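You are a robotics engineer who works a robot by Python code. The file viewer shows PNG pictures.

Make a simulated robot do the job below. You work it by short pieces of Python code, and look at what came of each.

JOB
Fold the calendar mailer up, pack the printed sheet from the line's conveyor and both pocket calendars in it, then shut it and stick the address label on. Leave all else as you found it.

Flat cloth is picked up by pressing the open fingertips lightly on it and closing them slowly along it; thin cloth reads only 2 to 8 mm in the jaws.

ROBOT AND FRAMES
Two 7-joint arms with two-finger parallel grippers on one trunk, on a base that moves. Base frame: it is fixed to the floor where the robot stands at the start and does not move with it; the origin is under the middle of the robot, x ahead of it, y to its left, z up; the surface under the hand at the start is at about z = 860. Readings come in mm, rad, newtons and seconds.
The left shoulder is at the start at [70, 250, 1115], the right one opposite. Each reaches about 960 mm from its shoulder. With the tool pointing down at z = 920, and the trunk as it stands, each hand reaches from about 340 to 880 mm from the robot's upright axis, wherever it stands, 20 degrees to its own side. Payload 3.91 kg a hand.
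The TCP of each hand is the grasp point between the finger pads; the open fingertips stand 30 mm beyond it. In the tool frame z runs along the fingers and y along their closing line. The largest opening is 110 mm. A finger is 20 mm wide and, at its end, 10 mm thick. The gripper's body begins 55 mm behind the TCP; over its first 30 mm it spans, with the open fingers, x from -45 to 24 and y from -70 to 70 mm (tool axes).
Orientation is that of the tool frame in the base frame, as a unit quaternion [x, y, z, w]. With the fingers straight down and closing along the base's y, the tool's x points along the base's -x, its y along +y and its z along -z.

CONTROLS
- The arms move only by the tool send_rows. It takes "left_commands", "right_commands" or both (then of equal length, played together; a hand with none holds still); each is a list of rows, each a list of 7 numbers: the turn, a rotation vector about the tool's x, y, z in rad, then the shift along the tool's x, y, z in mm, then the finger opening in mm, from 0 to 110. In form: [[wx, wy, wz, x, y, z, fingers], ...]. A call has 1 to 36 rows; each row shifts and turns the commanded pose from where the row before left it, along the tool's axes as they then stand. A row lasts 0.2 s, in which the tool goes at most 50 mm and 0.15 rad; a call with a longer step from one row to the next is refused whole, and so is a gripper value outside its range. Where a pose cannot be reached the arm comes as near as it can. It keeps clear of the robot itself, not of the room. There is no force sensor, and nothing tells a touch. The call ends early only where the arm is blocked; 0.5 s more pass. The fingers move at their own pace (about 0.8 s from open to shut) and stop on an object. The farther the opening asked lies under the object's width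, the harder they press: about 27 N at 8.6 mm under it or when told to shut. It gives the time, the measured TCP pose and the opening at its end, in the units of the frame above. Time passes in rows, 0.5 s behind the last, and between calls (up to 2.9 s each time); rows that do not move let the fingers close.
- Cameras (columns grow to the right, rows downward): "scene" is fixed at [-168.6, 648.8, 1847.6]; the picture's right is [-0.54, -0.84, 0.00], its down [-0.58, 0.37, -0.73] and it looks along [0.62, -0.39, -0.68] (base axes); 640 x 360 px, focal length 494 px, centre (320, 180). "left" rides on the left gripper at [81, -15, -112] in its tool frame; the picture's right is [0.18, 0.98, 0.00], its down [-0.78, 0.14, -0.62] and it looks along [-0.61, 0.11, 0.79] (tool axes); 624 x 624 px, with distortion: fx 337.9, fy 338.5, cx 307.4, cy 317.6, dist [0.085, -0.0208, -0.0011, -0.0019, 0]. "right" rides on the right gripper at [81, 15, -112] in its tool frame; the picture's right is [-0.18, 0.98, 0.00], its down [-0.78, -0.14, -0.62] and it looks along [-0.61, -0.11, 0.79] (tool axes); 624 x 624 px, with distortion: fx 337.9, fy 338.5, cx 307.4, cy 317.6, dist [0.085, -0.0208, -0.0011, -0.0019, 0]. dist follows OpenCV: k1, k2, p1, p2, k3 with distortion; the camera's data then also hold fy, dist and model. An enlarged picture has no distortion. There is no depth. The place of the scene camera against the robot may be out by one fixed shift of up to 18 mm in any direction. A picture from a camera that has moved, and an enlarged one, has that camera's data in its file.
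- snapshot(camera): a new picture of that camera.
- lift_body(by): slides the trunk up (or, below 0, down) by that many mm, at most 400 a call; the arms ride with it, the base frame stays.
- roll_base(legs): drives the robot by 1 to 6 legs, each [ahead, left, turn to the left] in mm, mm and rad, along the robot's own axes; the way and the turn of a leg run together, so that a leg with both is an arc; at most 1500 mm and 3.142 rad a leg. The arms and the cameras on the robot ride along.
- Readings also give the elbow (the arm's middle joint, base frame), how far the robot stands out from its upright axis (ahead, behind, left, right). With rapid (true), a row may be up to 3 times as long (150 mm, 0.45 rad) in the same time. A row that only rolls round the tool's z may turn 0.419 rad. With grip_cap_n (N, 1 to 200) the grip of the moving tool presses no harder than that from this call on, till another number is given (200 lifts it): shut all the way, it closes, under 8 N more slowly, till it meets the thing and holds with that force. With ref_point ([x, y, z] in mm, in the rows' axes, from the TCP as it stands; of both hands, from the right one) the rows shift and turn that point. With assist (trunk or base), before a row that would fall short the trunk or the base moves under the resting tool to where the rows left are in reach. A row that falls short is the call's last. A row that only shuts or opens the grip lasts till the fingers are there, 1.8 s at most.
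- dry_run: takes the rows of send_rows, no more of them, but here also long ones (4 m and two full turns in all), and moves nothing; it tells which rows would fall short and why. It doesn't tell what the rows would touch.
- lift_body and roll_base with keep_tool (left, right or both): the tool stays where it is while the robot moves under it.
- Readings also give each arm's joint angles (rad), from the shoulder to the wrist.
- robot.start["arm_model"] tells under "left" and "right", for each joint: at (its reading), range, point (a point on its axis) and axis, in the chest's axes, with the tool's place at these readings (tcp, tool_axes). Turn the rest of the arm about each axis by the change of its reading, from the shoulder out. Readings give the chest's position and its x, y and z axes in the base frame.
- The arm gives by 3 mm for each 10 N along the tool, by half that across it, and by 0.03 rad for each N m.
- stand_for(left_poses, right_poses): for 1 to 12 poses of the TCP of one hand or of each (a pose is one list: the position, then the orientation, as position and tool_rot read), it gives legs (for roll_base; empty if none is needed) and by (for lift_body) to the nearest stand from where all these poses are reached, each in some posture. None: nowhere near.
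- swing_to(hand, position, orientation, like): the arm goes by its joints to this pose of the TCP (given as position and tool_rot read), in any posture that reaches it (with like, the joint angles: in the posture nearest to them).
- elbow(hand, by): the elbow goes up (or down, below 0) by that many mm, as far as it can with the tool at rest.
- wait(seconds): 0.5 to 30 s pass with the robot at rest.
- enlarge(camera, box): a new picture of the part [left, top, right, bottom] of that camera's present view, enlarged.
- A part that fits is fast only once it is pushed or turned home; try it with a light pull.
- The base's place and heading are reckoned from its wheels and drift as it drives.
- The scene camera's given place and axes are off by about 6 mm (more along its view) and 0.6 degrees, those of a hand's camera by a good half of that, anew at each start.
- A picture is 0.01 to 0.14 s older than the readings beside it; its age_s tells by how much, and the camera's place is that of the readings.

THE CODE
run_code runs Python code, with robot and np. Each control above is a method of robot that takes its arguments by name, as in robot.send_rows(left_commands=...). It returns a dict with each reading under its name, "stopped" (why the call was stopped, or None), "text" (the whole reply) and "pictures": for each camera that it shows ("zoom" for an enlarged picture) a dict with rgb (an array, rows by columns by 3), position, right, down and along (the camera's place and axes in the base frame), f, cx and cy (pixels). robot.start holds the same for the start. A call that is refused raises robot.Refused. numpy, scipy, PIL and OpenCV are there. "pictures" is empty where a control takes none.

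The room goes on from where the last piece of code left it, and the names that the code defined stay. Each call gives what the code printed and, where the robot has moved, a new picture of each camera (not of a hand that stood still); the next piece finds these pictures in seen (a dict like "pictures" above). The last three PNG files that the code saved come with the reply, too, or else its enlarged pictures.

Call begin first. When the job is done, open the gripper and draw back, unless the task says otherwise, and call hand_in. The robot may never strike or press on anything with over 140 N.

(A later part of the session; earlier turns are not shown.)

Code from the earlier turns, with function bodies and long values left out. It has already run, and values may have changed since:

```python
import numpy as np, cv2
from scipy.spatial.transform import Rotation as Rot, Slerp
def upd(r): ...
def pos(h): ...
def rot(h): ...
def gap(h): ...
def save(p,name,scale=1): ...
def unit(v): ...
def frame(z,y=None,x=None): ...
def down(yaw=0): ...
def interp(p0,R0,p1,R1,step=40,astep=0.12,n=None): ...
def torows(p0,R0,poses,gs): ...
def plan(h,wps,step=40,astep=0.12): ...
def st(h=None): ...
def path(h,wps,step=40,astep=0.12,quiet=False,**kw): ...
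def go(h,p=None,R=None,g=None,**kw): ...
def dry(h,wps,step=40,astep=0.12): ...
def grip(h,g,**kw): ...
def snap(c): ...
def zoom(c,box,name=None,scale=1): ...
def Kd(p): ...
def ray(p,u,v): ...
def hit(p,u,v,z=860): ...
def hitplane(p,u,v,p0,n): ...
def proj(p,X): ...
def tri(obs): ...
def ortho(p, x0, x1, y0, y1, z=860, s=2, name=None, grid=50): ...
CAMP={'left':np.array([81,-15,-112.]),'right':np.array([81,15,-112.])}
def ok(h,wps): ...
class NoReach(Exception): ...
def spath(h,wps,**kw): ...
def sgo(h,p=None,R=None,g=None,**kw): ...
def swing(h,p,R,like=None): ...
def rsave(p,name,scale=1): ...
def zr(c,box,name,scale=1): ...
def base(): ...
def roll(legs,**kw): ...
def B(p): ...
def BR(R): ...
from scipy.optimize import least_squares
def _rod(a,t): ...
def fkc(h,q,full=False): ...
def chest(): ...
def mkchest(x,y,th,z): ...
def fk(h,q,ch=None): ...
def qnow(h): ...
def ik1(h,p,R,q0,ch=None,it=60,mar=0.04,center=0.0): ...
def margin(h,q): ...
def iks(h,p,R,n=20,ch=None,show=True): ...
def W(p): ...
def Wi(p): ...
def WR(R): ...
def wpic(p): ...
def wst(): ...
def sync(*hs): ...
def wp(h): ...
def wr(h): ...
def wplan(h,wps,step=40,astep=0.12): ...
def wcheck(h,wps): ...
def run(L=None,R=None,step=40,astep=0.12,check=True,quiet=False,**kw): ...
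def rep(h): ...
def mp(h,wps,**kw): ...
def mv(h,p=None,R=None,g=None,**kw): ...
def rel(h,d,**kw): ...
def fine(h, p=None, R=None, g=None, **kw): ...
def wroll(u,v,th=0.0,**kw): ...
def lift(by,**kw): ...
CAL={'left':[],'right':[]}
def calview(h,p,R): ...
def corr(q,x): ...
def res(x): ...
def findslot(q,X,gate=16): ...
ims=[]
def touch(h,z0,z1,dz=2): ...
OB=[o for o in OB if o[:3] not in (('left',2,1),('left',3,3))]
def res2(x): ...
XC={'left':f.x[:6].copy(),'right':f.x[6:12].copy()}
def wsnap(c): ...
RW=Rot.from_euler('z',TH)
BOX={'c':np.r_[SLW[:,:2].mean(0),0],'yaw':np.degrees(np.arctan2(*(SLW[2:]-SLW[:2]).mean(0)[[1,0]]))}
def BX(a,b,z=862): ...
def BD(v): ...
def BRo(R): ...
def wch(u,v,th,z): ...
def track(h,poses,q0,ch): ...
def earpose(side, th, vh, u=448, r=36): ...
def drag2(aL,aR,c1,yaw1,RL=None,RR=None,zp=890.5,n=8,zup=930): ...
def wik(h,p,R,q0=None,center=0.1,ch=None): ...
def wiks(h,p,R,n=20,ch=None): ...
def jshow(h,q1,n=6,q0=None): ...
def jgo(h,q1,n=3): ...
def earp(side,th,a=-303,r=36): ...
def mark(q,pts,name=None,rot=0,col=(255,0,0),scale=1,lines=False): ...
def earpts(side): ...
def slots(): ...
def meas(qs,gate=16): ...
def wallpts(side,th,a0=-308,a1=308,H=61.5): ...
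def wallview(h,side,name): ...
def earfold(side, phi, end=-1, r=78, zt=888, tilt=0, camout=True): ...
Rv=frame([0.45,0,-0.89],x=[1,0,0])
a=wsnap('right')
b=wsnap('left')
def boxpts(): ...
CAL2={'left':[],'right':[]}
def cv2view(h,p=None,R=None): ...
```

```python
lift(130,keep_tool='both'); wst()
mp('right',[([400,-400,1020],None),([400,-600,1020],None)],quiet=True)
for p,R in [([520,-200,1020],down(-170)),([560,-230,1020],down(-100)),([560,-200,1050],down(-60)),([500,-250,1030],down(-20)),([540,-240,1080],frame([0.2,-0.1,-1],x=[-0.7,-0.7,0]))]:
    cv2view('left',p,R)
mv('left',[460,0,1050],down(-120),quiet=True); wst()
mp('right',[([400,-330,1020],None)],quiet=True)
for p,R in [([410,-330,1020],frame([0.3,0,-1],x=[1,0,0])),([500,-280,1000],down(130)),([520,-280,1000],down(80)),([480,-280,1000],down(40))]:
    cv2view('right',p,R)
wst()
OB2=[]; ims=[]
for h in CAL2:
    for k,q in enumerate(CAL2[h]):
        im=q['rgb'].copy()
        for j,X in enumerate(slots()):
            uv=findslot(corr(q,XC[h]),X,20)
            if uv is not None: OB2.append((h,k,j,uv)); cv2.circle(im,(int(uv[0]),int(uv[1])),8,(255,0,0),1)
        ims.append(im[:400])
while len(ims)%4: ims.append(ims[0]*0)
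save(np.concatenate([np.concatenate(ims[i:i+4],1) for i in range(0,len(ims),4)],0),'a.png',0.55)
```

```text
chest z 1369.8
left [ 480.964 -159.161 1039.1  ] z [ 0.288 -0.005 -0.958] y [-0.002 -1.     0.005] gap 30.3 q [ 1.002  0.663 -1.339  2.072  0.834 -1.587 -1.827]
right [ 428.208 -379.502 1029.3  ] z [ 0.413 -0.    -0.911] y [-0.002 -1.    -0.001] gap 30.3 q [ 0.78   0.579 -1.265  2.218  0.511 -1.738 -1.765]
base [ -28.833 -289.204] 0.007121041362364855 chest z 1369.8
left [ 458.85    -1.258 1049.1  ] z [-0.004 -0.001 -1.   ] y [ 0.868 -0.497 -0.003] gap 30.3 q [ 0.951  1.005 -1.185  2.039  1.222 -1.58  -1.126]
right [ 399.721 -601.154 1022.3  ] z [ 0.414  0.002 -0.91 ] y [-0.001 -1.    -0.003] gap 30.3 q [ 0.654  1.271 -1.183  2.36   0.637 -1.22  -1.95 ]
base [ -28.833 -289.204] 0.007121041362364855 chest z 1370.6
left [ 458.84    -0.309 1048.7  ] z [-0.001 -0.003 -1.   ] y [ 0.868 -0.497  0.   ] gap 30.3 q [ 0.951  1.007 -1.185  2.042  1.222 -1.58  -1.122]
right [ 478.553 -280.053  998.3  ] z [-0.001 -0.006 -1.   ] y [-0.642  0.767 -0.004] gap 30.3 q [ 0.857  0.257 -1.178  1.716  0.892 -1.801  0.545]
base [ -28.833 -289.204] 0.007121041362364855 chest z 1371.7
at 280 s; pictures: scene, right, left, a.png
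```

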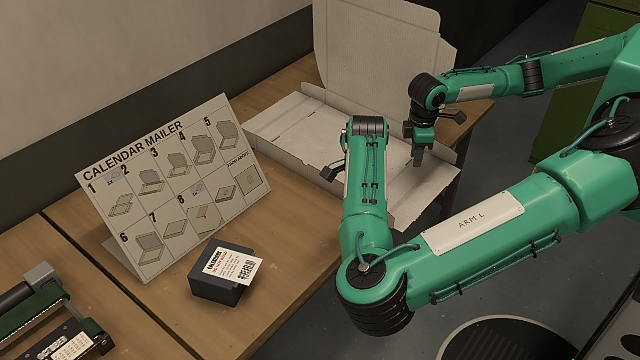

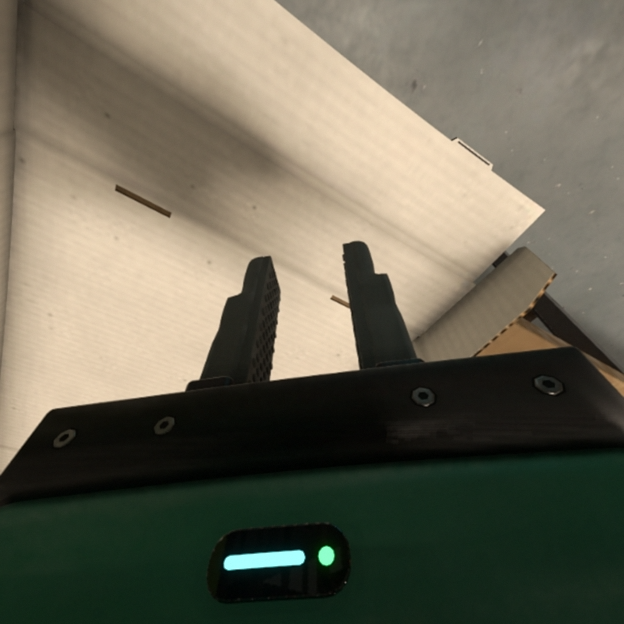

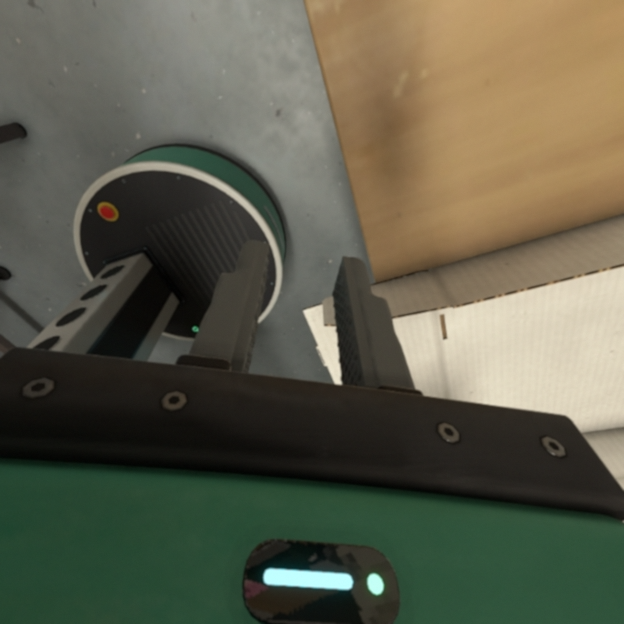

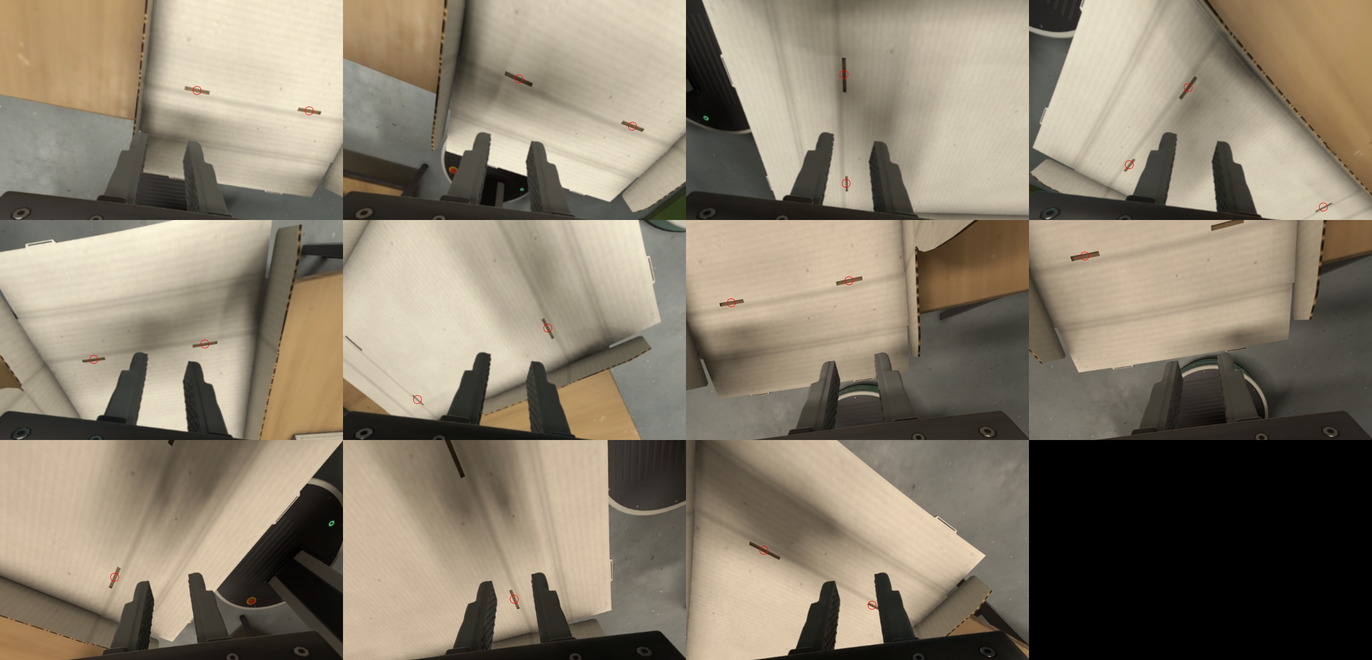

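```python
def corr(q,x):
    M=np.stack([q['right'],q['down'],q['along']],1); M2=M@Rot.from_rotvec(x[3:6]).as_matrix()
    r=dict(q); r['position']=np.array(q['position'])+M@x[:3]; r['right'],r['down'],r['along']=M2.T
    if len(x)>6:
        r['f']=q['f']*(1+x[6])
        if 'fy' in q and q['fy'] is not None: r['fy']=q['fy']*(1+x[6])
    return r
ALL=[(h,CAL[h][k][0],0,j,uv) for h,k,j,uv in OB]+[(h,CAL2[h][k],1,j,uv) for h,k,j,uv in OB2 if not (h=='right' and k==4 and j==0)]
def slotsp(c,yaw,ha,hb,z): return Rot.from_euler('z',yaw).apply(np.array([[-ha,hb,z],[-ha,-hb,z],[ha,hb,z],[ha,-hb,z]]))+np.r_[c,0]
def res3(x,fs=0.01):
    Ps=[slotsp(x[14:16],x[16],x[20],x[21],x[22]),slotsp(x[17:19],x[19],x[20],x[21],x[22])]; out=[]
    for h,q,s,j,uv in ALL: out+=list(proj(corr(q,x[:7] if h=='left' else x[7:14]),Ps[s][j])[0]-uv)
    for o in (0,7): out+=list(x[o:o+3]/3)+list(x[o+3:o+6]/0.006)+[x[o+6]/fs]
    out+=[(x[22]-862.3)/1.0]
    return np.array(out)
x0=np.r_[XC['left'][:6],0,XC['right'][:6],0,784.4,-268,-0.111,742,-287,0,194.6,88.8,862.5]
xs=np.r_[[1]*3,[.003]*4,[1]*3,[.003]*4,1,1,.003,1,1,.003,1,1,1]
for fs in (0.0005,0.01):
    f=least_squares(res3,x0,loss='soft_l1',x_scale=xs,args=(fs,)); r_=res3(f.x)[:2*len(ALL)].reshape(-1,2)
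    print(fs,'rms',np.sqrt((r_**2).mean())); print(f.x[:7].round(4).tolist(),f.x[7:14].round(4).tolist(),f.x[14:].round(3))
print([(a[0][0],a[2],a[3],r.round(1).tolist()) for a,r in zip(ALL,r_) if np.abs(r).max()>1.5])
```

```text
0.0005 rms 1.9289342181470976
[1.7334, -0.3281, 10.2907, 0.0005, 0.0038, -0.0066, 0.0] [1.7789, 3.136, 5.4679, 0.0019, -0.0059, -0.0093, 0.0001] [ 783.8   -266.677   -0.107  737.712 -289.012   -0.     192.493   88.055  864.953]
0.01 rms 1.924797463681187
[1.9369, -0.9026, 9.1204, 0.0005, 0.0032, -0.0065, 0.0082] [0.446, 2.1387, 5.2654, 0.0015, -0.0024, -0.0081, 0.0071] [ 783.746 -266.579   -0.106  737.336 -289.171   -0.001  192.07    87.911  863.939]
[('l', 0, 0, [1.6, 0.5]), ('l', 0, 0, [-0.0, 1.7]), ('l', 0, 1, [0.7, 2.4]), ('r', 0, 0, [-2.3, 0.5]), ('r', 0, 1, [-2.0, -0.2]), ('l', 1, 0, [-0.1, -1.9]), ('l', 1, 1, [-1.4, -1.6]), ('l', 1, 0, [1.5, 1.8]), ('r', 1, 0, [1.6, 0.8]), ('r', 1, 2, [-0.5, 17.4])]
at 280 s; pictures: none, as the robot has not moved
```

```python
ALL=[a for a,r in zip(ALL,r_) if np.abs(r).max()<6]
def res4(x,so=3):
    Ps=[slotsp(x[14:16],x[16],x[20],x[21],x[22]),slotsp(x[17:19],x[19],x[20],x[21],x[22])]; out=[]
    for h,q,s,j,uv in ALL: out+=list(proj(corr(q,x[:7] if h=='left' else x[7:14]),Ps[s][j]+(x[23:26] if h=='left' else -x[23:26]))[0]-uv)
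    for o in (0,7): out+=list(x[o:o+3]/3)+list(x[o+3:o+6]/0.006)+[x[o+6]/0.01]
    out+=[(x[22]-862.3)/1.0]+list(x[23:26]/so)
    return np.array(out)
FIT={}
for so in (0.05,3):
    g=least_squares(res4,np.r_[f.x,0,0,0],loss='soft_l1',x_scale=np.r_[xs,1,1,1],args=(so,)); r4=res4(g.x)[:2*len(ALL)].reshape(-1,2); FIT[so]=g.x
    print(so,'rms',np.sqrt((r4**2).mean())); print(g.x[:7].round(4).tolist(),g.x[7:14].round(4).tolist(),g.x[14:].round(3))
```

```text
0.05 rms 0.8205584497084014
[1.959, -1.0873, 9.3407, -0.0004, 0.0029, -0.0059, 0.0062] [-0.2847, 1.5672, 8.0311, 0.0002, -0.0013, -0.0064, -0.0022] [ 784.129 -266.686   -0.107  737.767 -289.409   -0.002  192.524   87.95   863.925   -0.027   -0.009   -0.003]
3 rms 0.782217228322882
[1.8358, -0.1165, 7.7359, 0.0005, 0.0009, -0.0019, 0.0062] [-0.4734, 2.4321, 5.5446, -0.0009, -0.0023, -0.0026, -0.0007] [ 784.665 -267.269   -0.111  738.408 -290.405   -0.006  193.24    88.364  864.367   -0.679   -0.392   -0.251]
at 280 s; pictures: none, as the robot has not moved
```

```python
gx=FIT[0.05]; XC={'left':gx[:7].copy(),'right':gx[7:14].copy()}
BOX['c']=np.array([738,-289.5,0]); BOX['yaw']=-0.1
def slots(): return np.array([BX(-192.6,88,863.8),BX(-192.6,-88,863.8),BX(192.6,88,863.8),BX(192.6,-88,863.8)])
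def meas(qs,gate=16,upd_=False):
    A=[];Bm=[]
    for q in qs:
        for j,X in enumerate(slots()):
            uv=findslot(q,X,gate)
            if uv is not None:
                P=hit(q,*uv,z=863.8); print(j,P.round(1),(P-X).round(1)); A.append(X); Bm.append(P)
    return A,Bm
def earfold(side,phi,end=-1,r=78,zt=888,tilt=0,camout=True):
    d=np.array([end*np.cos(np.radians(phi)),-side*np.sin(np.radians(phi)),0])
    t=np.radians(tilt); z=-np.cos(t)*np.array([0,0,1.])-np.sin(t)*d
    tip=BX(end*196.5,side*164,zt)+BD(r*d)
    R=BRo(frame(z,x=d if camout else -d))
    return tip-30*R.apply([0,0,1]),R
def ef(phi,back=0):
    p,R=earfold(-1,phi,tilt=40,r=76,zt=890,camout=False); return p-back*R.apply([0,0,1]),R
p,R=ef(0,60)
mp('right',[([450,-280,1000],down(110)),([430,-300,1000],frame([0.3,0,-1],x=[1,0,0])),([p[0],-330,p[2]+20],R),(p,R)],quiet=True); sync('right')
mv('right',*ef(0,45))
a=wsnap('right'); mark(a,boxpts(),'a.png',scale=1.2); meas([a]); wst()
```

```text
right [ 417.5 -455.9  947.4] err [ 0.5 -3.  -0.1] aerr [-0.003 -0.004 -0.003] gap 30.3 t 287.4
1 [ 543.4 -377.3  863.8] [-1.9 -0.2  0. ]
left [ 459.829   -1.153 1048.4  ] z [-0.001 -0.003 -1.   ] y [ 0.868 -0.497  0.   ] gap 30.3 q [ 0.953  1.007 -1.183  2.042  1.222 -1.58  -1.124]
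right [ 417.546 -455.917  947.4  ] z [ 0.646 -0.006 -0.764] y [-0.005 -1.     0.003] gap 30.3 q [ 1.147  0.752 -2.039  2.213  0.108 -1.375 -1.251]
base [ -28.833 -289.204] 0.007121041362364855 chest z 1369.9
at 287 s; pictures: scene, right, a.png
```

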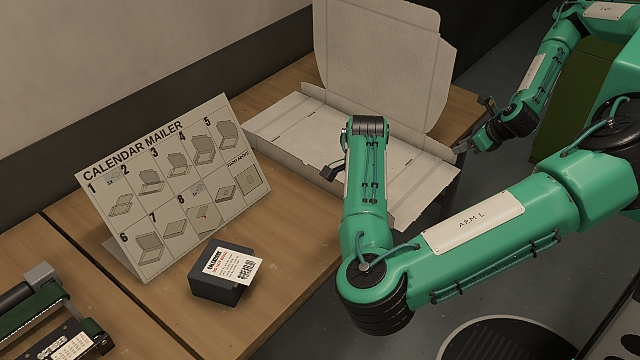

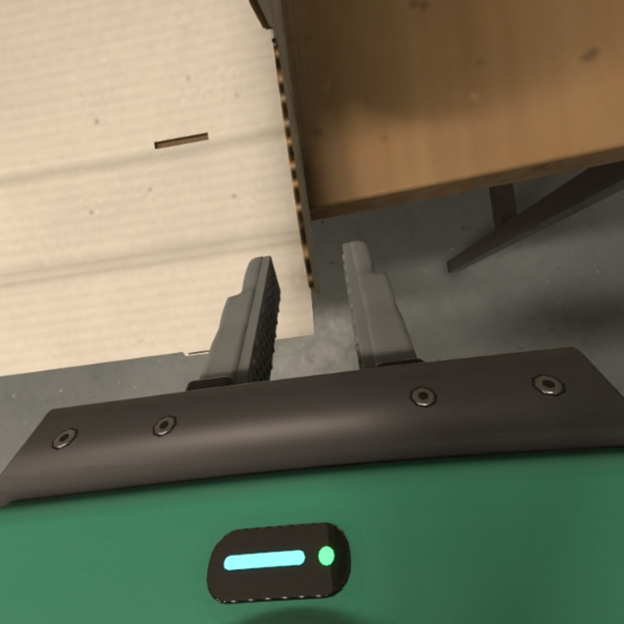

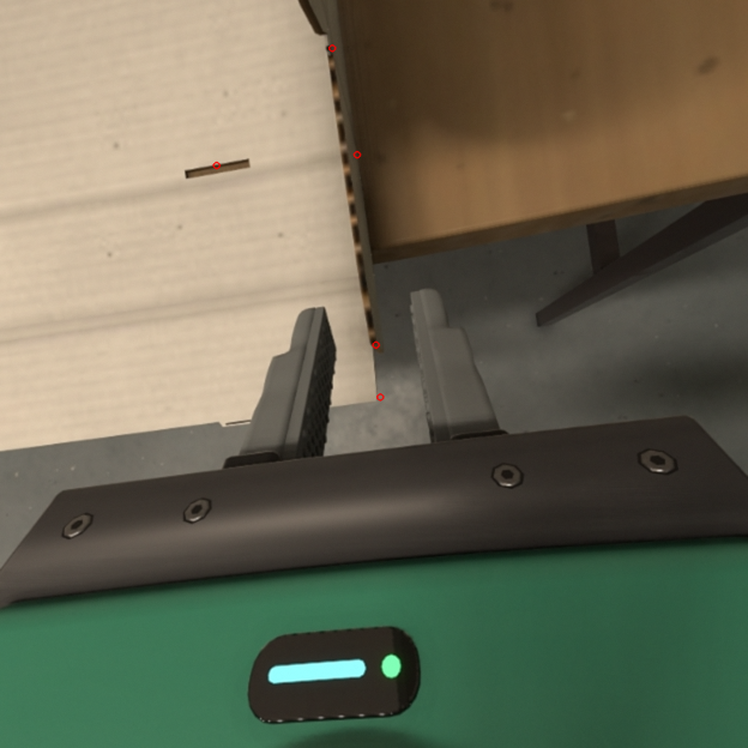

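```python
lib8=r'''
def armpts(h,q,ch=None):
    p,R,pts=fk(h,q,ch); p=Wi(p); R=RW.inv()*R; pts=Wi(pts); out=[]
    for t in np.linspace(0.3,1,6): out.append((pts[1]+(pts[3]-pts[1])*t,70,'upper'))
    for t in np.linspace(0,1,10): out.append((pts[3]+(pts[5]-pts[3])*t,62-14*t,'fore'))
    return out+handpts(h,p,R)
def handpts(h,p,R):
    out=[]
    for z in (-170,-140,-115): out.append((p+R.apply([0,0,z]),42,'wrist'))
    for x in (-33,12):
        for y in (-58,-20,20,58):
            for z in (-67,-90): out.append((p+R.apply([x,y,z]),13,'body'))
    out.append((p+R.apply(CAMP[h]+[8,0,-12]),30,'cam'))
    return out
def rectdist(P,o,e1,l1,e2,l2):
    d=P-o; return np.linalg.norm(d-np.clip(d@e1,0,l1)*e1-np.clip(d@e2,0,l2)*e2)
def clear(pts,rects):
    return min((round(rectdist(P,*r)-rad),n) for P,rad,n in pts for r in rects)
def track0(h,poses,q0,ch=None,center=0.0):
    q=np.array(q0); out=[]
    for p,R in poses:
        q,e,a=ik1(h,W(p),WR(R),q,ch,it=30,center=center); out.append((q.copy(),e,a))
    return out
'''
open('lib8.py','w').write(lib8); exec(lib8)
def lidrect(ang=90):
    d=BD([0,-np.cos(np.radians(ang)),np.sin(np.radians(ang))])
    return [(BX(-246,-164,925)+60*d,BD([1,0,0]),492,d,270),(BX(-192,-164,925),BD([1,0,0]),384,d,385)]
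ps=[ef(p) for p in range(0,141,10)]
for ch,q0 in ((None,qnow('right')),(wch(-30,-100,0,1370),None),(wch(20,-100,0,1370),None),(wch(20,-40,0,1370),None)):
    if q0 is None: q0=ik1('right',W(ps[0][0]),WR(ps[0][1]),qnow('right'),ch)[0]
    o=track0('right',ps,q0,ch)
    print([clear(armpts('right',x[0],ch),lidrect(92)) for x in o],'mm %.2f'%min(margin('right',x[0]) for x in o),'err %.1f'%max(x[1] for x in o),Wi(fk('right',o[-1][0],ch)[2][3]).round())
```

```text
[(31, 'cam'), (28, 'cam'), (29, 'cam'), (32, 'cam'), (37, 'cam'), (44, 'cam'), (42, 'fore'), (28, 'fore'), (7, 'fore'), (-4, 'fore'), (-14, 'fore'), (-24, 'fore'), (-29, 'fore'), (-28, 'fore'), (-19, 'fore')] mm 0.04 err 0.2 [ 392. -448. 1199.]
[(31, 'cam'), (28, 'cam'), (29, 'cam'), (32, 'cam'), (37, 'cam'), (44, 'cam'), (52, 'cam'), (43, 'fore'), (28, 'fore'), (17, 'fore'), (7, 'fore'), (-3, 'fore'), (-10, 'fore'), (-14, 'fore'), (-14, 'fore')] mm 0.08 err 0.2 [ 385. -446. 1182.]
[(31, 'cam'), (28, 'cam'), (29, 'cam'), (32, 'cam'), (37, 'cam'), (44, 'cam'), (44, 'fore'), (25, 'fore'), (9, 'fore'), (-3, 'fore'), (-16, 'fore'), (-30, 'fore'), (-42, 'fore'), (-45, 'fore'), (-50, 'fore')] mm 0.04 err 0.2 [ 411. -501. 1176.]
[(31, 'cam'), (28, 'cam'), (29, 'cam'), (32, 'cam'), (37, 'cam'), (44, 'cam'), (52, 'cam'), (36, 'fore'), (20, 'fore'), (7, 'fore'), (-7, 'fore'), (-18, 'fore'), (-26, 'fore'), (-30, 'fore'), (-36, 'fore')] mm 0.09 err 0.0 [ 401. -475. 1189.]
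at 287 s; pictures: none, as the robot has not moved
```

```python
print(qnow('left'))
for ch in (None,wch(-29,-289,0,1280),wch(20,-330,0,1330)):
  for camout in (False,True):
    ps=[earfold(-1,p,tilt=40,r=76,zt=890,camout=camout) for p in range(0,141,10)]
    for s in iks('left',W(ps[0][0]),WR(ps[0][1]),n=10,ch=ch,show=False)[:3]:
        o=track0('left',ps,s,ch)
        print(camout,s.round(2),min(clear(armpts('left',x[0],ch),lidrect(92)) for x in o),'mm %.2f'%min(margin('left',x[0]) for x in o),'err %.1f'%max(x[1] for x in o),o[-1][0].round(2))
  print()
```

```text
[ 0.953  1.007 -1.183  2.042  1.222 -1.58  -1.124]
False [ 0.71 -0.07 -1.54  1.5   0.01 -1.56 -1.6 ] (26, 'cam') mm 0.04 err 15.3 [ 1.17 -0.34 -2.53  0.07 -0.15  1.5  -2.18]
False [ 1.   -0.1  -1.86  1.5   0.32 -1.51 -1.29] (26, 'cam') mm 0.04 err 15.3 [ 1.17 -0.34 -2.53  0.07 -0.15  1.5  -2.18]
True [ 0.32 -0.16 -1.12  1.5  -0.4  -1.47  1.12] (18, 'body') mm 0.04 err 15.4 [ 1.12 -0.33 -1.35  0.07  1.79 -1.53 -2.15]
True [ 1.2  -0.18 -2.07  1.5  -2.62  1.42 -1.09] (45, 'body') mm 0.04 err 40.4 [ 1.42 -0.09 -2.53  0.83 -2.82 -0.95 -2.44]

False [ 1.05 -0.07 -1.71  1.68  0.37 -1.68 -1.37] (22, 'cam') mm 0.04 err 0.1 [ 1.48 -0.22 -2.52  0.56 -0.06  1.34 -2.11]
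False [ 0.75 -0.07 -1.44  1.68  0.05 -1.75 -1.69] (22, 'cam') mm 0.04 err 0.2 [ 1.48 -0.22 -2.52  0.56 -0.06  1.34 -2.11]
True [ 0.41 -0.17 -1.13  1.68 -0.33 -1.7   1.07] (13, 'body') mm 0.23 err 0.1 [ 1.14 -0.12 -1.2   0.56  1.67 -1.6  -1.84]
True [ 1.39 -0.18 -2.02  1.68 -2.45  1.49 -1.04] (30, 'body') mm 0.04 err 37.5 [ 1.6  -0.08 -2.53  0.97 -2.82 -1.01 -2.34]

False [ 1.11 -0.04 -1.95  1.79  0.4  -1.65 -1.12] (22, 'cam') mm 0.04 err 0.3 [ 1.51 -0.08 -2.49  0.9  -0.13  1.1  -2.15]
False [ 0.38 -0.01 -1.28  1.79 -0.31 -1.69 -1.92] (22, 'cam') mm 0.04 err 0.2 [ 1.51 -0.09 -2.5   0.9  -0.12  1.1  -2.15]
False [ 0.75  0.04 -1.62  1.79  0.06 -1.74 -1.51] (22, 'cam') mm 0.04 err 0.3 [ 1.51 -0.09 -2.5   0.9  -0.12  1.1  -2.15]
True [ 0.14 -0.11 -1.06  1.79 -0.53 -1.58  0.97] (13, 'body') mm 0.29 err 0.1 [ 1.01  0.07 -1.24  0.9   1.66 -1.52 -1.74]
True [ 1.27 -0.11 -2.09  1.79 -2.6   1.57 -0.96] (25, 'body') mm 0.04 err 35.1 [ 1.57  0.01 -2.53  1.16 -2.82 -0.82 -2.47]
at 287 s; pictures: none, as the robot has not moved
```

```python
mp('right',[([390,-456,990],None),([380,-760,1040],frame([0.3,0,-1],x=[1,0,0]))],quiet=True)
lift(-40); wroll(10,-320)
def ef(phi,back=0):
    p,R=earfold(1,phi,tilt=0,r=72,zt=888,camout=False); return p-back*R.apply([0,0,1]),R
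mp('left',[([470,-120,1030],down(-150)),([490,-160,1030],down(-178))],quiet=True); sync('left')
A,Bm=meas([wsnap('left')]); d=np.mean(np.array(Bm)-np.array(A),0); BOX['c']+=d*[1,1,0]; print(BOX)
mv('left',*ef(0,60),quiet=True); sync('left')
mv('left',*ef(0,0),step=15); mv('left',g=0,check=False)
mp('left',[ef(p) for p in np.arange(5,139,5)])
mp('left',[ef(p) for p in np.arange(130,96,-5)])
mv('left',g=36,check=False); mv('left',*ef(98,90)); sync('left')
b=wsnap('left'); ortho(b,440,700,-330,-60,z=915,s=3,name='a.png')
```

```text
chest z 1333.8
base W [   9.332 -317.479] -0.002
0 [ 546.3 -200.6  863.8] [0.8 0.6 0. ]
{'c': array([ 738.786, -288.892,    0.   ]), 'yaw': -0.1}
left [ 470.1 -125.2  918.5] err [-0.5 -0.8  0.5] aerr [-0.002  0.002 -0.003] gap 30.3 t 298.9
left [ 470.3 -125.1  918.8] err [-0.3 -0.7  0.8] aerr [-0.002  0.002 -0.003] gap 2.7 t 299.4
left [ 592.9 -174.9  917.6] err [-0.5  0.7 -0.4] aerr [-0.001 -0.002  0.005] gap 2.6 t 305.2
left [ 554.9 -196.   917.9] err [-0.  -0.6 -0.1] aerr [-0.004  0.002  0.004] gap 2.6 t 307.1
left [ 554.8 -195.7  917.9] err [-0.1 -0.2 -0.1] aerr [-0.003  0.    -0.001] gap 36.0 t 307.6
left [ 550.6 -197.1 1008.5] err [-1.9 -1.2  0.5] aerr [ 0.003 -0.003  0.004] gap 36.0 t 308.7
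at 309 s; pictures: scene, right, left, a.png
```

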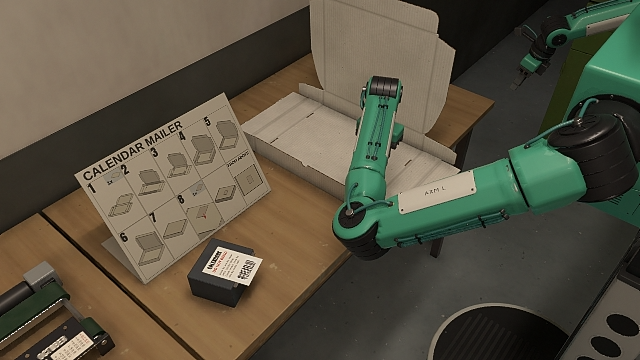

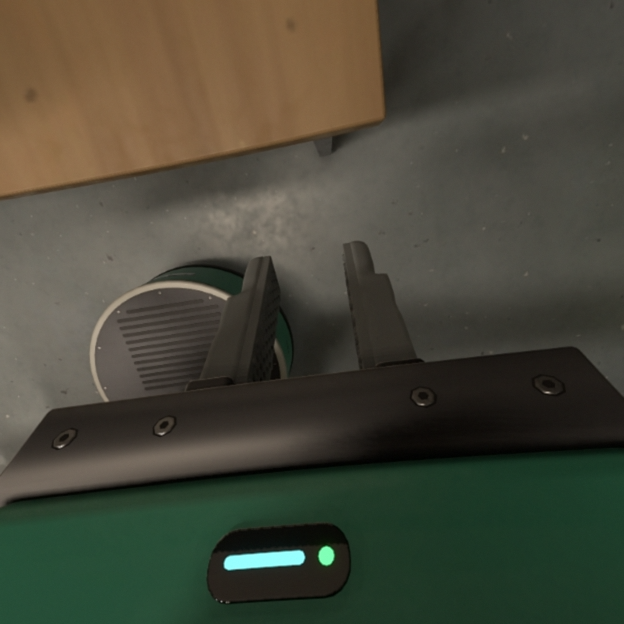

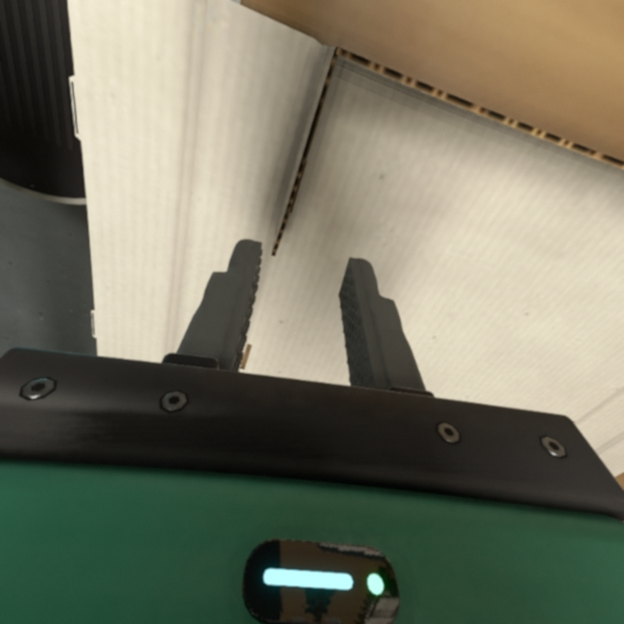

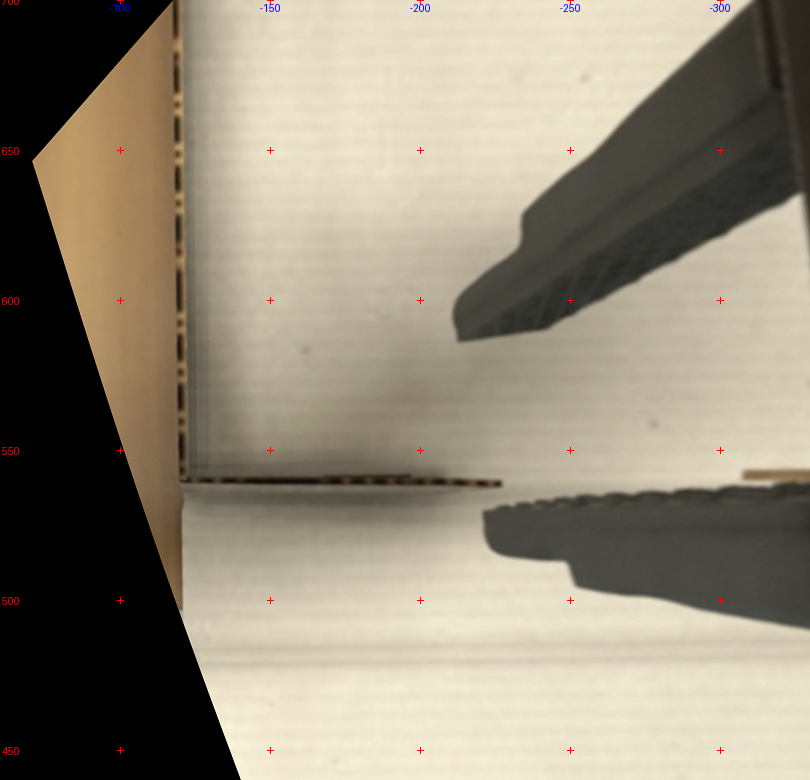

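```python
mv('left',*ef(90,60),quiet=True); mv('left',*ef(90,0),step=15); mv('left',g=0,check=False)
mp('left',[ef(p) for p in np.arange(97,143,5)])
mp('left',[ef(p) for p in np.arange(136,96,-5)])
mv('left',g=36,check=False); mv('left',*ef(98,90)); sync('left')
mv('left',[500,-290,1040],down(0)); sync('left')
b=wsnap('left'); ortho(b,420,700,-500,-60,z=915,s=2.5,name='a.png'); meas([b]); wst()
```

```text
left [ 542.6 -195.9  917.7] err [ 0.1  0.6 -0.3] aerr [ 0.001 -0.002 -0.001] gap 36.0 t 310.7
left [ 542.9 -195.9  917.9] err [ 0.4  0.6 -0.1] aerr [ 0.001 -0.002  0.001] gap 2.5 t 311.2
left [ 599.6 -168.   917.6] err [ 0.3  1.  -0.4] aerr [-0.002  0.001 -0.009] gap 2.1 t 313.9
left [ 557.8 -194.3  918.3] err [1.6 0.9 0.3] aerr [0.007 0.001 0.001] gap 2.0 t 315.8
left [ 557.1 -195.2  916.5] err [ 0.9  0.1 -1.5] aerr [-0.005  0.003 -0.002] gap 36.5 t 316.3
left [ 554.2 -194.7 1008.8] err [1.7 1.1 0.8] aerr [-0.002 -0.004  0.001] gap 36.5 t 317.3
left [ 498.8 -291.5 1038.9] err [-1.2 -1.5 -1.1] aerr [0.003 0.004 0.001] gap 36.5 t 320.2
1 [ 547.1 -373.2  863.8] [1.1 3.3 0. ]
left [ 498.81  -291.522 1038.9  ] z [-0.004  0.003 -1.   ] y [-0.001  1.     0.003] gap 36.5 q [ 1.084  0.394 -1.292  1.899  1.166 -1.777  1.403]
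right [ 415.532 -796.531 1000.9  ] z [ 0.289  0.001 -0.957] y [-0.013 -1.    -0.005] gap 30.3 q [ 1.606  1.655 -2.068  2.192  1.086 -0.963 -2.443]
base [   9.428 -317.51 ] -0.001878958637635153 chest z 1333.4
at 320 s; pictures: scene, left, a.png
```

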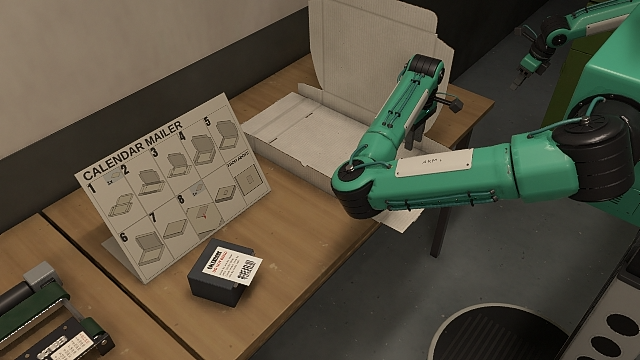

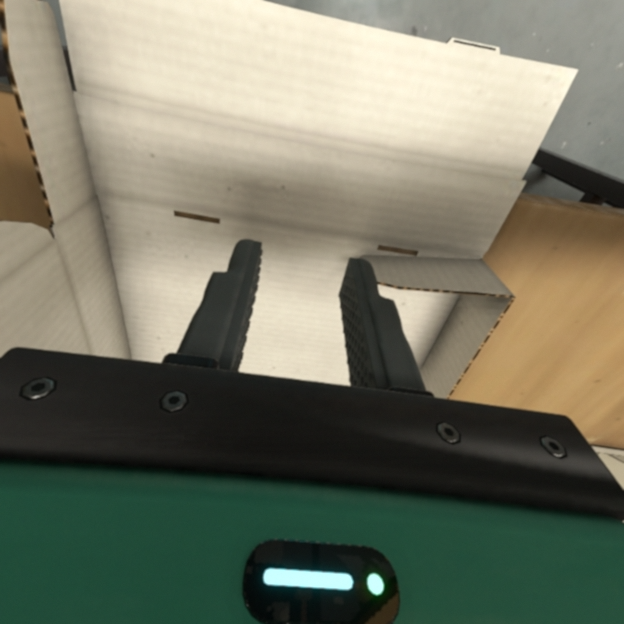

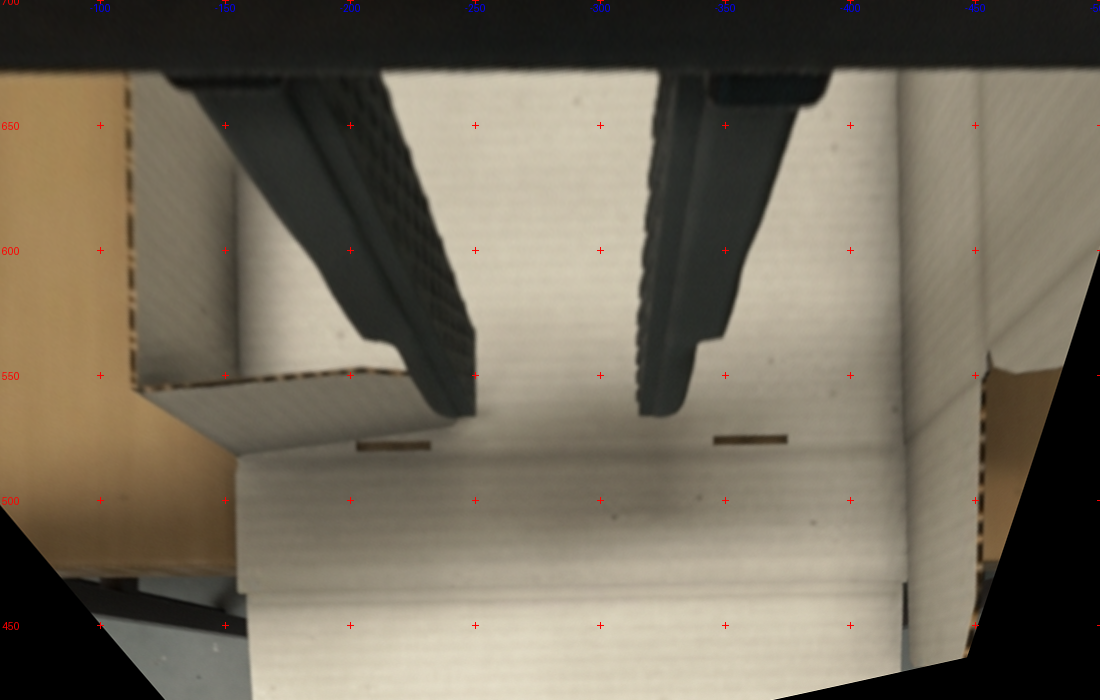

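```python
def setbox(P0,P1,end=-1):
    # P0: slot on the +b side, P1: slot on the -b side, at the given end
    d=np.array(P0)-np.array(P1); yaw=np.degrees(np.arctan2(-d[0],d[1])); BOX['yaw']=yaw
    BOX['c']=(np.array(P0)+np.array(P1))/2*[1,1,0]-BD([end*192.6,0,0]); print(BOX,'slot dist',np.linalg.norm(d))
setbox(hit(b,398,250,863.8),hit(b,196.5,217,863.8))
def ef(phi,back=0):
    p,R=earfold(-1,phi,tilt=40,r=76,zt=890,camout=True); return p-back*R.apply([0,0,1]),R
p,R=ef(0,50)
o=track0('left',[ef(x) for x in range(0,145,8)],wik('left',*ef(0),center=0))
print([clear(armpts('left',x[0]),lidrect(92)) for x in o],min(margin('left',x[0]) for x in o))
mp('left',[([p[0],-300,p[2]+30],R),(p+[0,0,30],R),(p,R)],quiet=True); sync('left')
mv('left',*ef(0,45),g=30)
mark(wsnap('left'),boxpts(),'a.png',scale=1.0);
```

```text
{'c': array([ 738.243, -281.57 ,    0.   ]), 'yaw': np.float64(1.06885616507003)} slot dist 175.73324525064524
[(53, 'body'), (53, 'body'), (52, 'body'), (54, 'body'), (57, 'body'), (62, 'body'), (67, 'body'), (73, 'body'), (78, 'body'), (84, 'body'), (90, 'body'), (97, 'body'), (91, 'body'), (81, 'body'), (68, 'body'), (54, 'body'), (38, 'body'), (22, 'body'), (4, 'body')] 0.040000000000000036
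left [ 421.2 -449.7  948.7] err [0.6 1.8 1.2] aerr [-0.003  0.001  0.002] gap 30.3 t 323.7
at 324 s; pictures: scene, left, a.png
```

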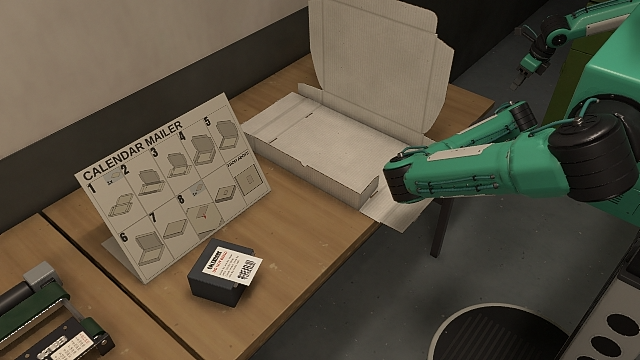

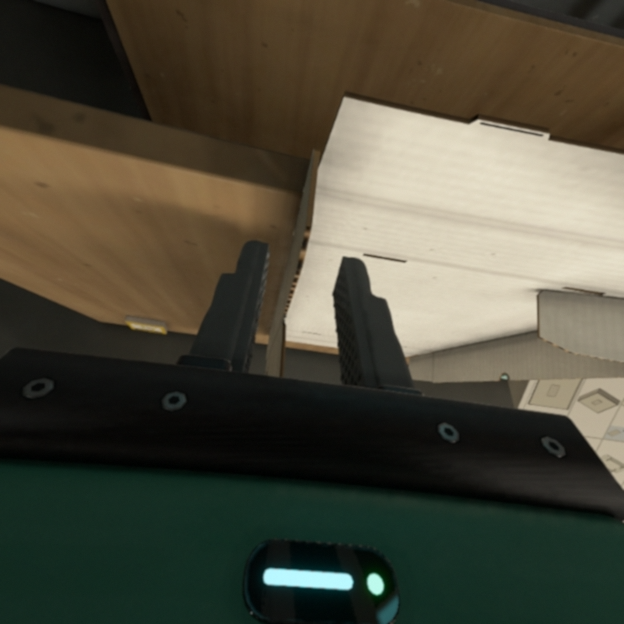

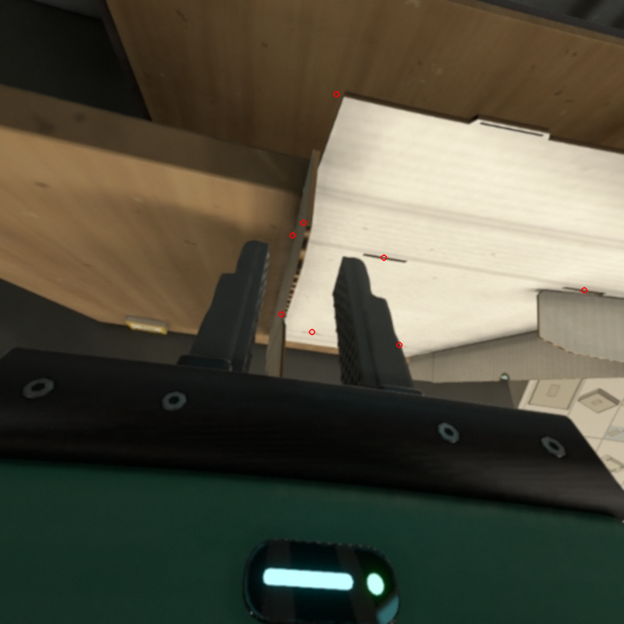

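```python
def ef(phi,back=0):
    p,R=earfold(-1,phi,tilt=36,r=84,zt=892,camout=True); return p-back*R.apply([0,0,1]),R
print([clear(handpts('left',*ef(x)),lidrect(92)) for x in (130,135,141)])
mv('left',*ef(0,40),quiet=True); sync('left')
mv('left',*ef(0,0),step=15); mv('left',g=0,check=False)
mp('left',[ef(p) for p in np.arange(5,91,5)])
mp('left',[ef(p) for p in list(np.arange(95,141,5))+[141]])
zoom('scene',[230,20,540,250],'b.png',1.3)
mp('left',[ef(p) for p in np.arange(136,95,-5)])
mv('left',g=36,check=False); mv('left',*ef(96,70)); sync('left')
mv('left',[500,-270,1060],down(10)); sync('left')
b=wsnap('left'); ortho(b,420,700,-500,-60,z=915,s=2.5,name='a.png'); meas([b]); wst()
```

```text
[(35, 'body'), (25, 'body'), (12, 'body')]
left [ 442.8 -450.7  915.6] err [-0.5  0.4 -0.7] aerr [-0.003 -0.002  0.002] gap 30.3 t 325.5
left [ 442.4 -450.5  915.8] err [-0.8  0.6 -0.5] aerr [-0.004  0.    -0.   ] gap 2.2 t 326.0
left [ 543.5 -345.5  915.4] err [ 0.6  2.1 -0.9] aerr [ 0.005 -0.001  0.001] gap 2.2 t 330.5
left [ 623.  -383.7  915.6] err [ 0.4  0.1 -0.7] aerr [ 0.005 -0.002  0.003] gap 2.0 t 333.1
left [ 552.7 -344.4  916.8] err [-0.9  3.5  0.5] aerr [ 0.003  0.001 -0.001] gap 1.8 t 335.4
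left [ 552.1 -344.5  916.8] err [-1.5  3.4  0.5] aerr [ 0.005  0.002 -0.002] gap 35.8 t 336.0
left [ 557.9 -304.3  972.4] err [ 0.7  2.7 -0.5] aerr [ 0.003  0.001 -0.001] gap 35.8 t 336.9
left [ 499.7 -270.5 1061.3] err [-0.3 -0.5  1.3] aerr [-0.004 -0.004  0.005] gap 35.8 t 340.4
1 [ 548.3 -370.6  863.8] [1.  2.6 0. ]
left [ 499.71  -270.483 1061.3  ] z [ 0.004 -0.004 -1.   ] y [-0.178  0.984 -0.005] gap 35.8 q [ 1.862  0.354 -2.124  1.95   1.674 -1.056  1.674]
right [ 415.563 -796.436 1000.8  ] z [ 0.289  0.001 -0.957] y [-0.013 -1.    -0.005] gap 30.3 q [ 1.602  1.655 -2.061  2.194  1.087 -0.965 -2.445]
base [   9.428 -317.51 ] -0.001878958637635153 chest z 1332.2
at 340 s; pictures: scene, left, b.png, a.png
```

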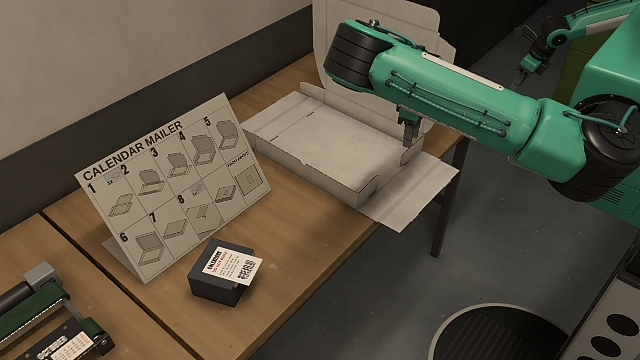

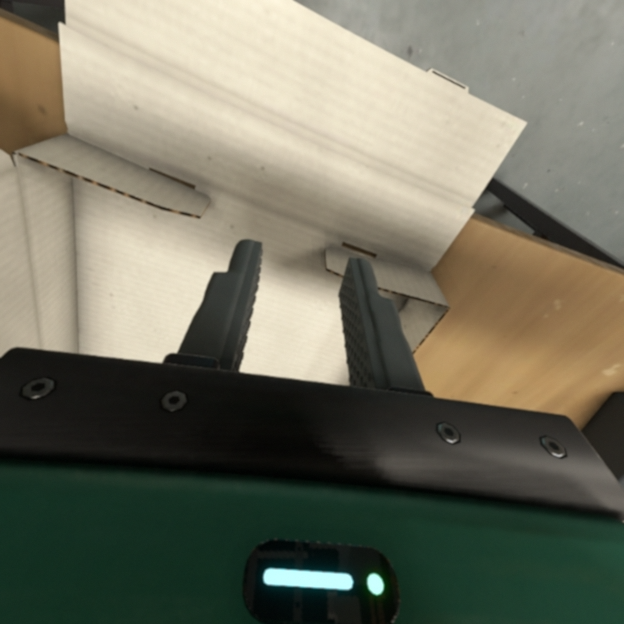

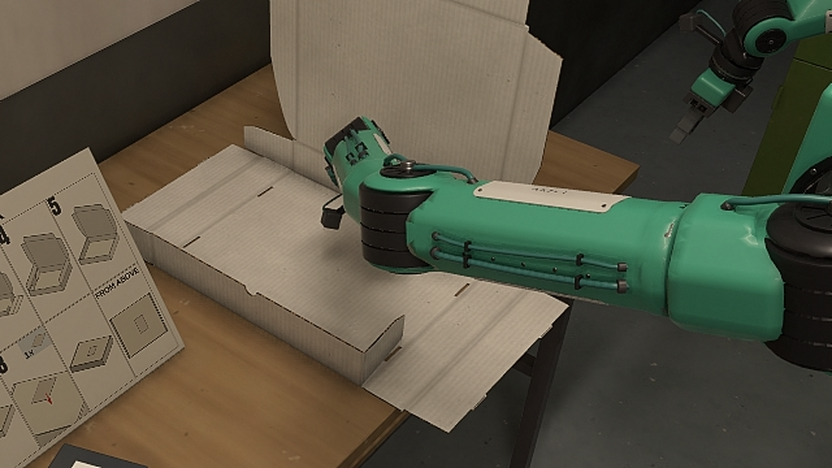

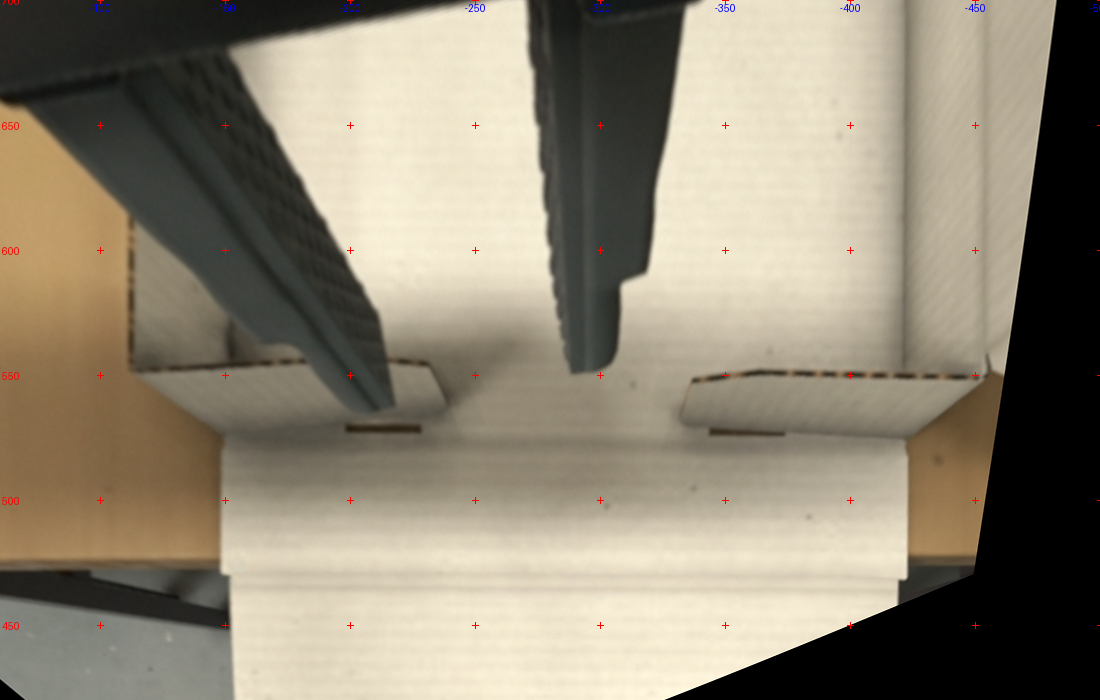

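```python
setbox(hit(b,360,249.5,863.8),hit(b,172,178,863.8))
AC=198.5  # floor crease
def raisep(th,xs=1,end=-1):
    t=np.radians(th); r=np.interp(th,[0,12,45,90],[78,78,54,48])
    P=np.array([end*(AC+r*np.cos(t)+1.5*np.sin(t)),0,862+r*np.sin(t)-1.5*np.cos(t)])
    R=BRo(frame([-end,0,0],x=[0,xs,0])); tip=BX(P[0],0,P[2]-10)
    return tip-30*R.apply([0,0,1]),R
def vsq(beta,xs=1,end=-1,r=40,b=0):
    t=np.radians(beta); H1=np.array([0,924.5]); H2=H1+6.5*np.array([np.sin(t/2),np.cos(t/2)])
    Bp=H2+r*np.array([np.sin(t),np.cos(t)])+1.5*np.array([-np.cos(t),np.sin(t)]); A=np.array([-1.5,H1[1]-r])
    m=(A+Bp)/2; g=np.linalg.norm(Bp-A); y=(Bp-A)/g; z=np.array([y[1],-y[0]])
    R=BRo(frame([-end*z[0],0,z[1]],x=[0,xs,0])); tip=BX(end*(AC-m[0]),b,m[1])
    return tip-30*R.apply([0,0,1]),R,g
for ch,nm in ((None,'now'),(wch(-20,-230,0,1280),'b'),(wch(-20,-150,0,1280),'c')):
  print(nm)
  for xs in (1,-1):
    ps=[raisep(t,xs) for t in (-10,0,30,60,90)]+[vsq(t,xs)[:2] for t in range(0,181,30)]
    for s in iks('right',W(ps[0][0]),WR(ps[0][1]),n=12,ch=ch,show=False)[:3]:
        o=track0('right',ps,s,ch)
        print(xs,s.round(2),min(clear(armpts('right',x[0],ch),lidrect(92)) for x in o),'mm %.2f'%min(margin('right',x[0]) for x in o),'err %.1f'%max(x[1] for x in o),o[-1][0].round(2))
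  p=BX(-20,70,890); 
  print('left',[ (s.round(2).tolist()) for s in iks('left',W(p),WR(down(0)),n=6,ch=ch,show=False)[:2]])
```

```text
{'c': array([ 741.419, -285.164,    0.   ]), 'yaw': np.float64(-0.5059417424981126)} slot dist 176.24176765791776
now
1 [-0.04  0.1  -1.07  1.47  1.48  1.09  0.23] (82, 'fore') mm 0.04 err 16.5 [ 0.29 -0.36 -0.39  1.54  2.82  1.92 -1.2 ]
1 [-0.23 -0.04 -0.79  1.47  1.17  0.84  0.31] (82, 'fore') mm 0.04 err 16.5 [ 0.29 -0.36 -0.39  1.54  2.82  1.92 -1.2 ]
1 [ 0.17  0.18 -1.37  1.47 -1.42 -1.33 -2.9 ] (-38, 'fore') mm 0.04 err 113.5 [ 1.86  0.   -2.53  1.58  1.63 -0.68 -2.96]
-1 [ 0.06  0.15 -1.21  1.47 -1.55 -1.2   0.23] (41, 'cam') mm 0.05 err 0.2 [ 0.41 -0.24 -0.51  1.49  0.   -1.96 -1.01]
-1 [ 0.    0.12 -1.13  1.47  1.53  1.14 -2.91] (78, 'fore') mm 0.04 err 112.1 [ 0.4   0.16 -1.33  1.71  2.82  1.48 -2.96]
-1 [-0.44 -0.36 -0.37  1.47  0.38  0.55 -2.37] (119, 'cam') mm 0.04 err 128.6 [ 0.4   0.16 -1.33  1.71  2.82  1.48 -2.96]
left [[1.08, 0.24, -1.32, 0.95, 1.12, -1.39, 0.69]]
b
1 [-0.16  0.24 -0.84  1.76  1.53  0.88  0.12] (99, 'fore') mm 0.04 err 19.0 [ 0.36 -0.36 -0.15  1.62  2.82  1.97 -1.43]
1 [-0.43 -0.16 -0.39  1.76  0.88  0.39  0.43] (99, 'fore') mm 0.04 err 19.0 [ 0.36 -0.36 -0.15  1.62  2.82  1.97 -1.43]
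1 [ 0.28  0.43 -1.41  1.76 -1.26 -1.36 -2.95] (-11, 'fore') mm 0.04 err 30.1 [ 1.89  0.07 -2.53  1.8   1.52 -0.61 -2.96]
-1 [ 0.04  0.36 -1.11  1.76 -1.43 -1.12  0.13] (14, 'fore') mm 0.05 err 0.2 [ 0.67  0.19 -0.79  1.63  0.63 -1.96 -0.69]
-1 [-0.5  -0.36 -0.21  1.76  0.11  0.28 -2.09] (41, 'cam') mm 0.04 err 105.4 [ 0.36 -0.36 -0.15  1.62 -0.31 -1.97 -1.42]
-1 [ 0.24  0.43 -1.37  1.76  1.86  1.33 -2.96] (88, 'cam') mm 0.04 err 131.0 [ 0.48  0.47 -1.4   1.96  2.82  1.4  -2.96]
left [[1.18, 0.01, -1.3, 0.71, 1.12, -1.44, 0.68]]
c
1 [-0.2   0.39 -0.76  1.84  1.57  0.83  0.2 ] (110, 'fore') mm 0.04 err 20.0 [ 0.35 -0.36  0.03  1.7   2.74  1.97 -1.65]
1 [-0.38  0.15 -0.46  1.84  1.3   0.52  0.26] (110, 'fore') mm 0.04 err 20.0 [ 0.35 -0.36  0.03  1.7   2.74  1.97 -1.65]
1 [-0.49 -0.18 -0.17  1.84  0.34  0.22  1.  ] (110, 'fore') mm 0.04 err 19.9 [ 0.35 -0.36  0.03  1.7  -0.4  -1.97  1.49]
-1 [ 0.02  0.55 -1.08  1.84 -1.4  -1.1   0.23] (29, 'fore') mm 0.04 err 0.2 [ 0.61  0.33 -0.69  1.71  0.67 -1.97 -0.79]
-1 [-0.5  -0.24 -0.12  1.84 -0.    0.21 -1.84] (41, 'cam') mm 0.04 err 19.9 [ 0.35 -0.36  0.03  1.7  -0.4  -1.97 -1.65]
-1 [-0.02  0.53 -1.02  1.84  1.72  1.06 -2.92] (85, 'cam') mm 0.04 err 135.2 [ 0.56  0.77 -1.5   2.07  2.82  1.19 -2.96]
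left [[1.2, -0.27, -1.15, 0.36, 0.97, -1.41, 0.6]]
at 340 s; pictures: none, as the robot has not moved
```

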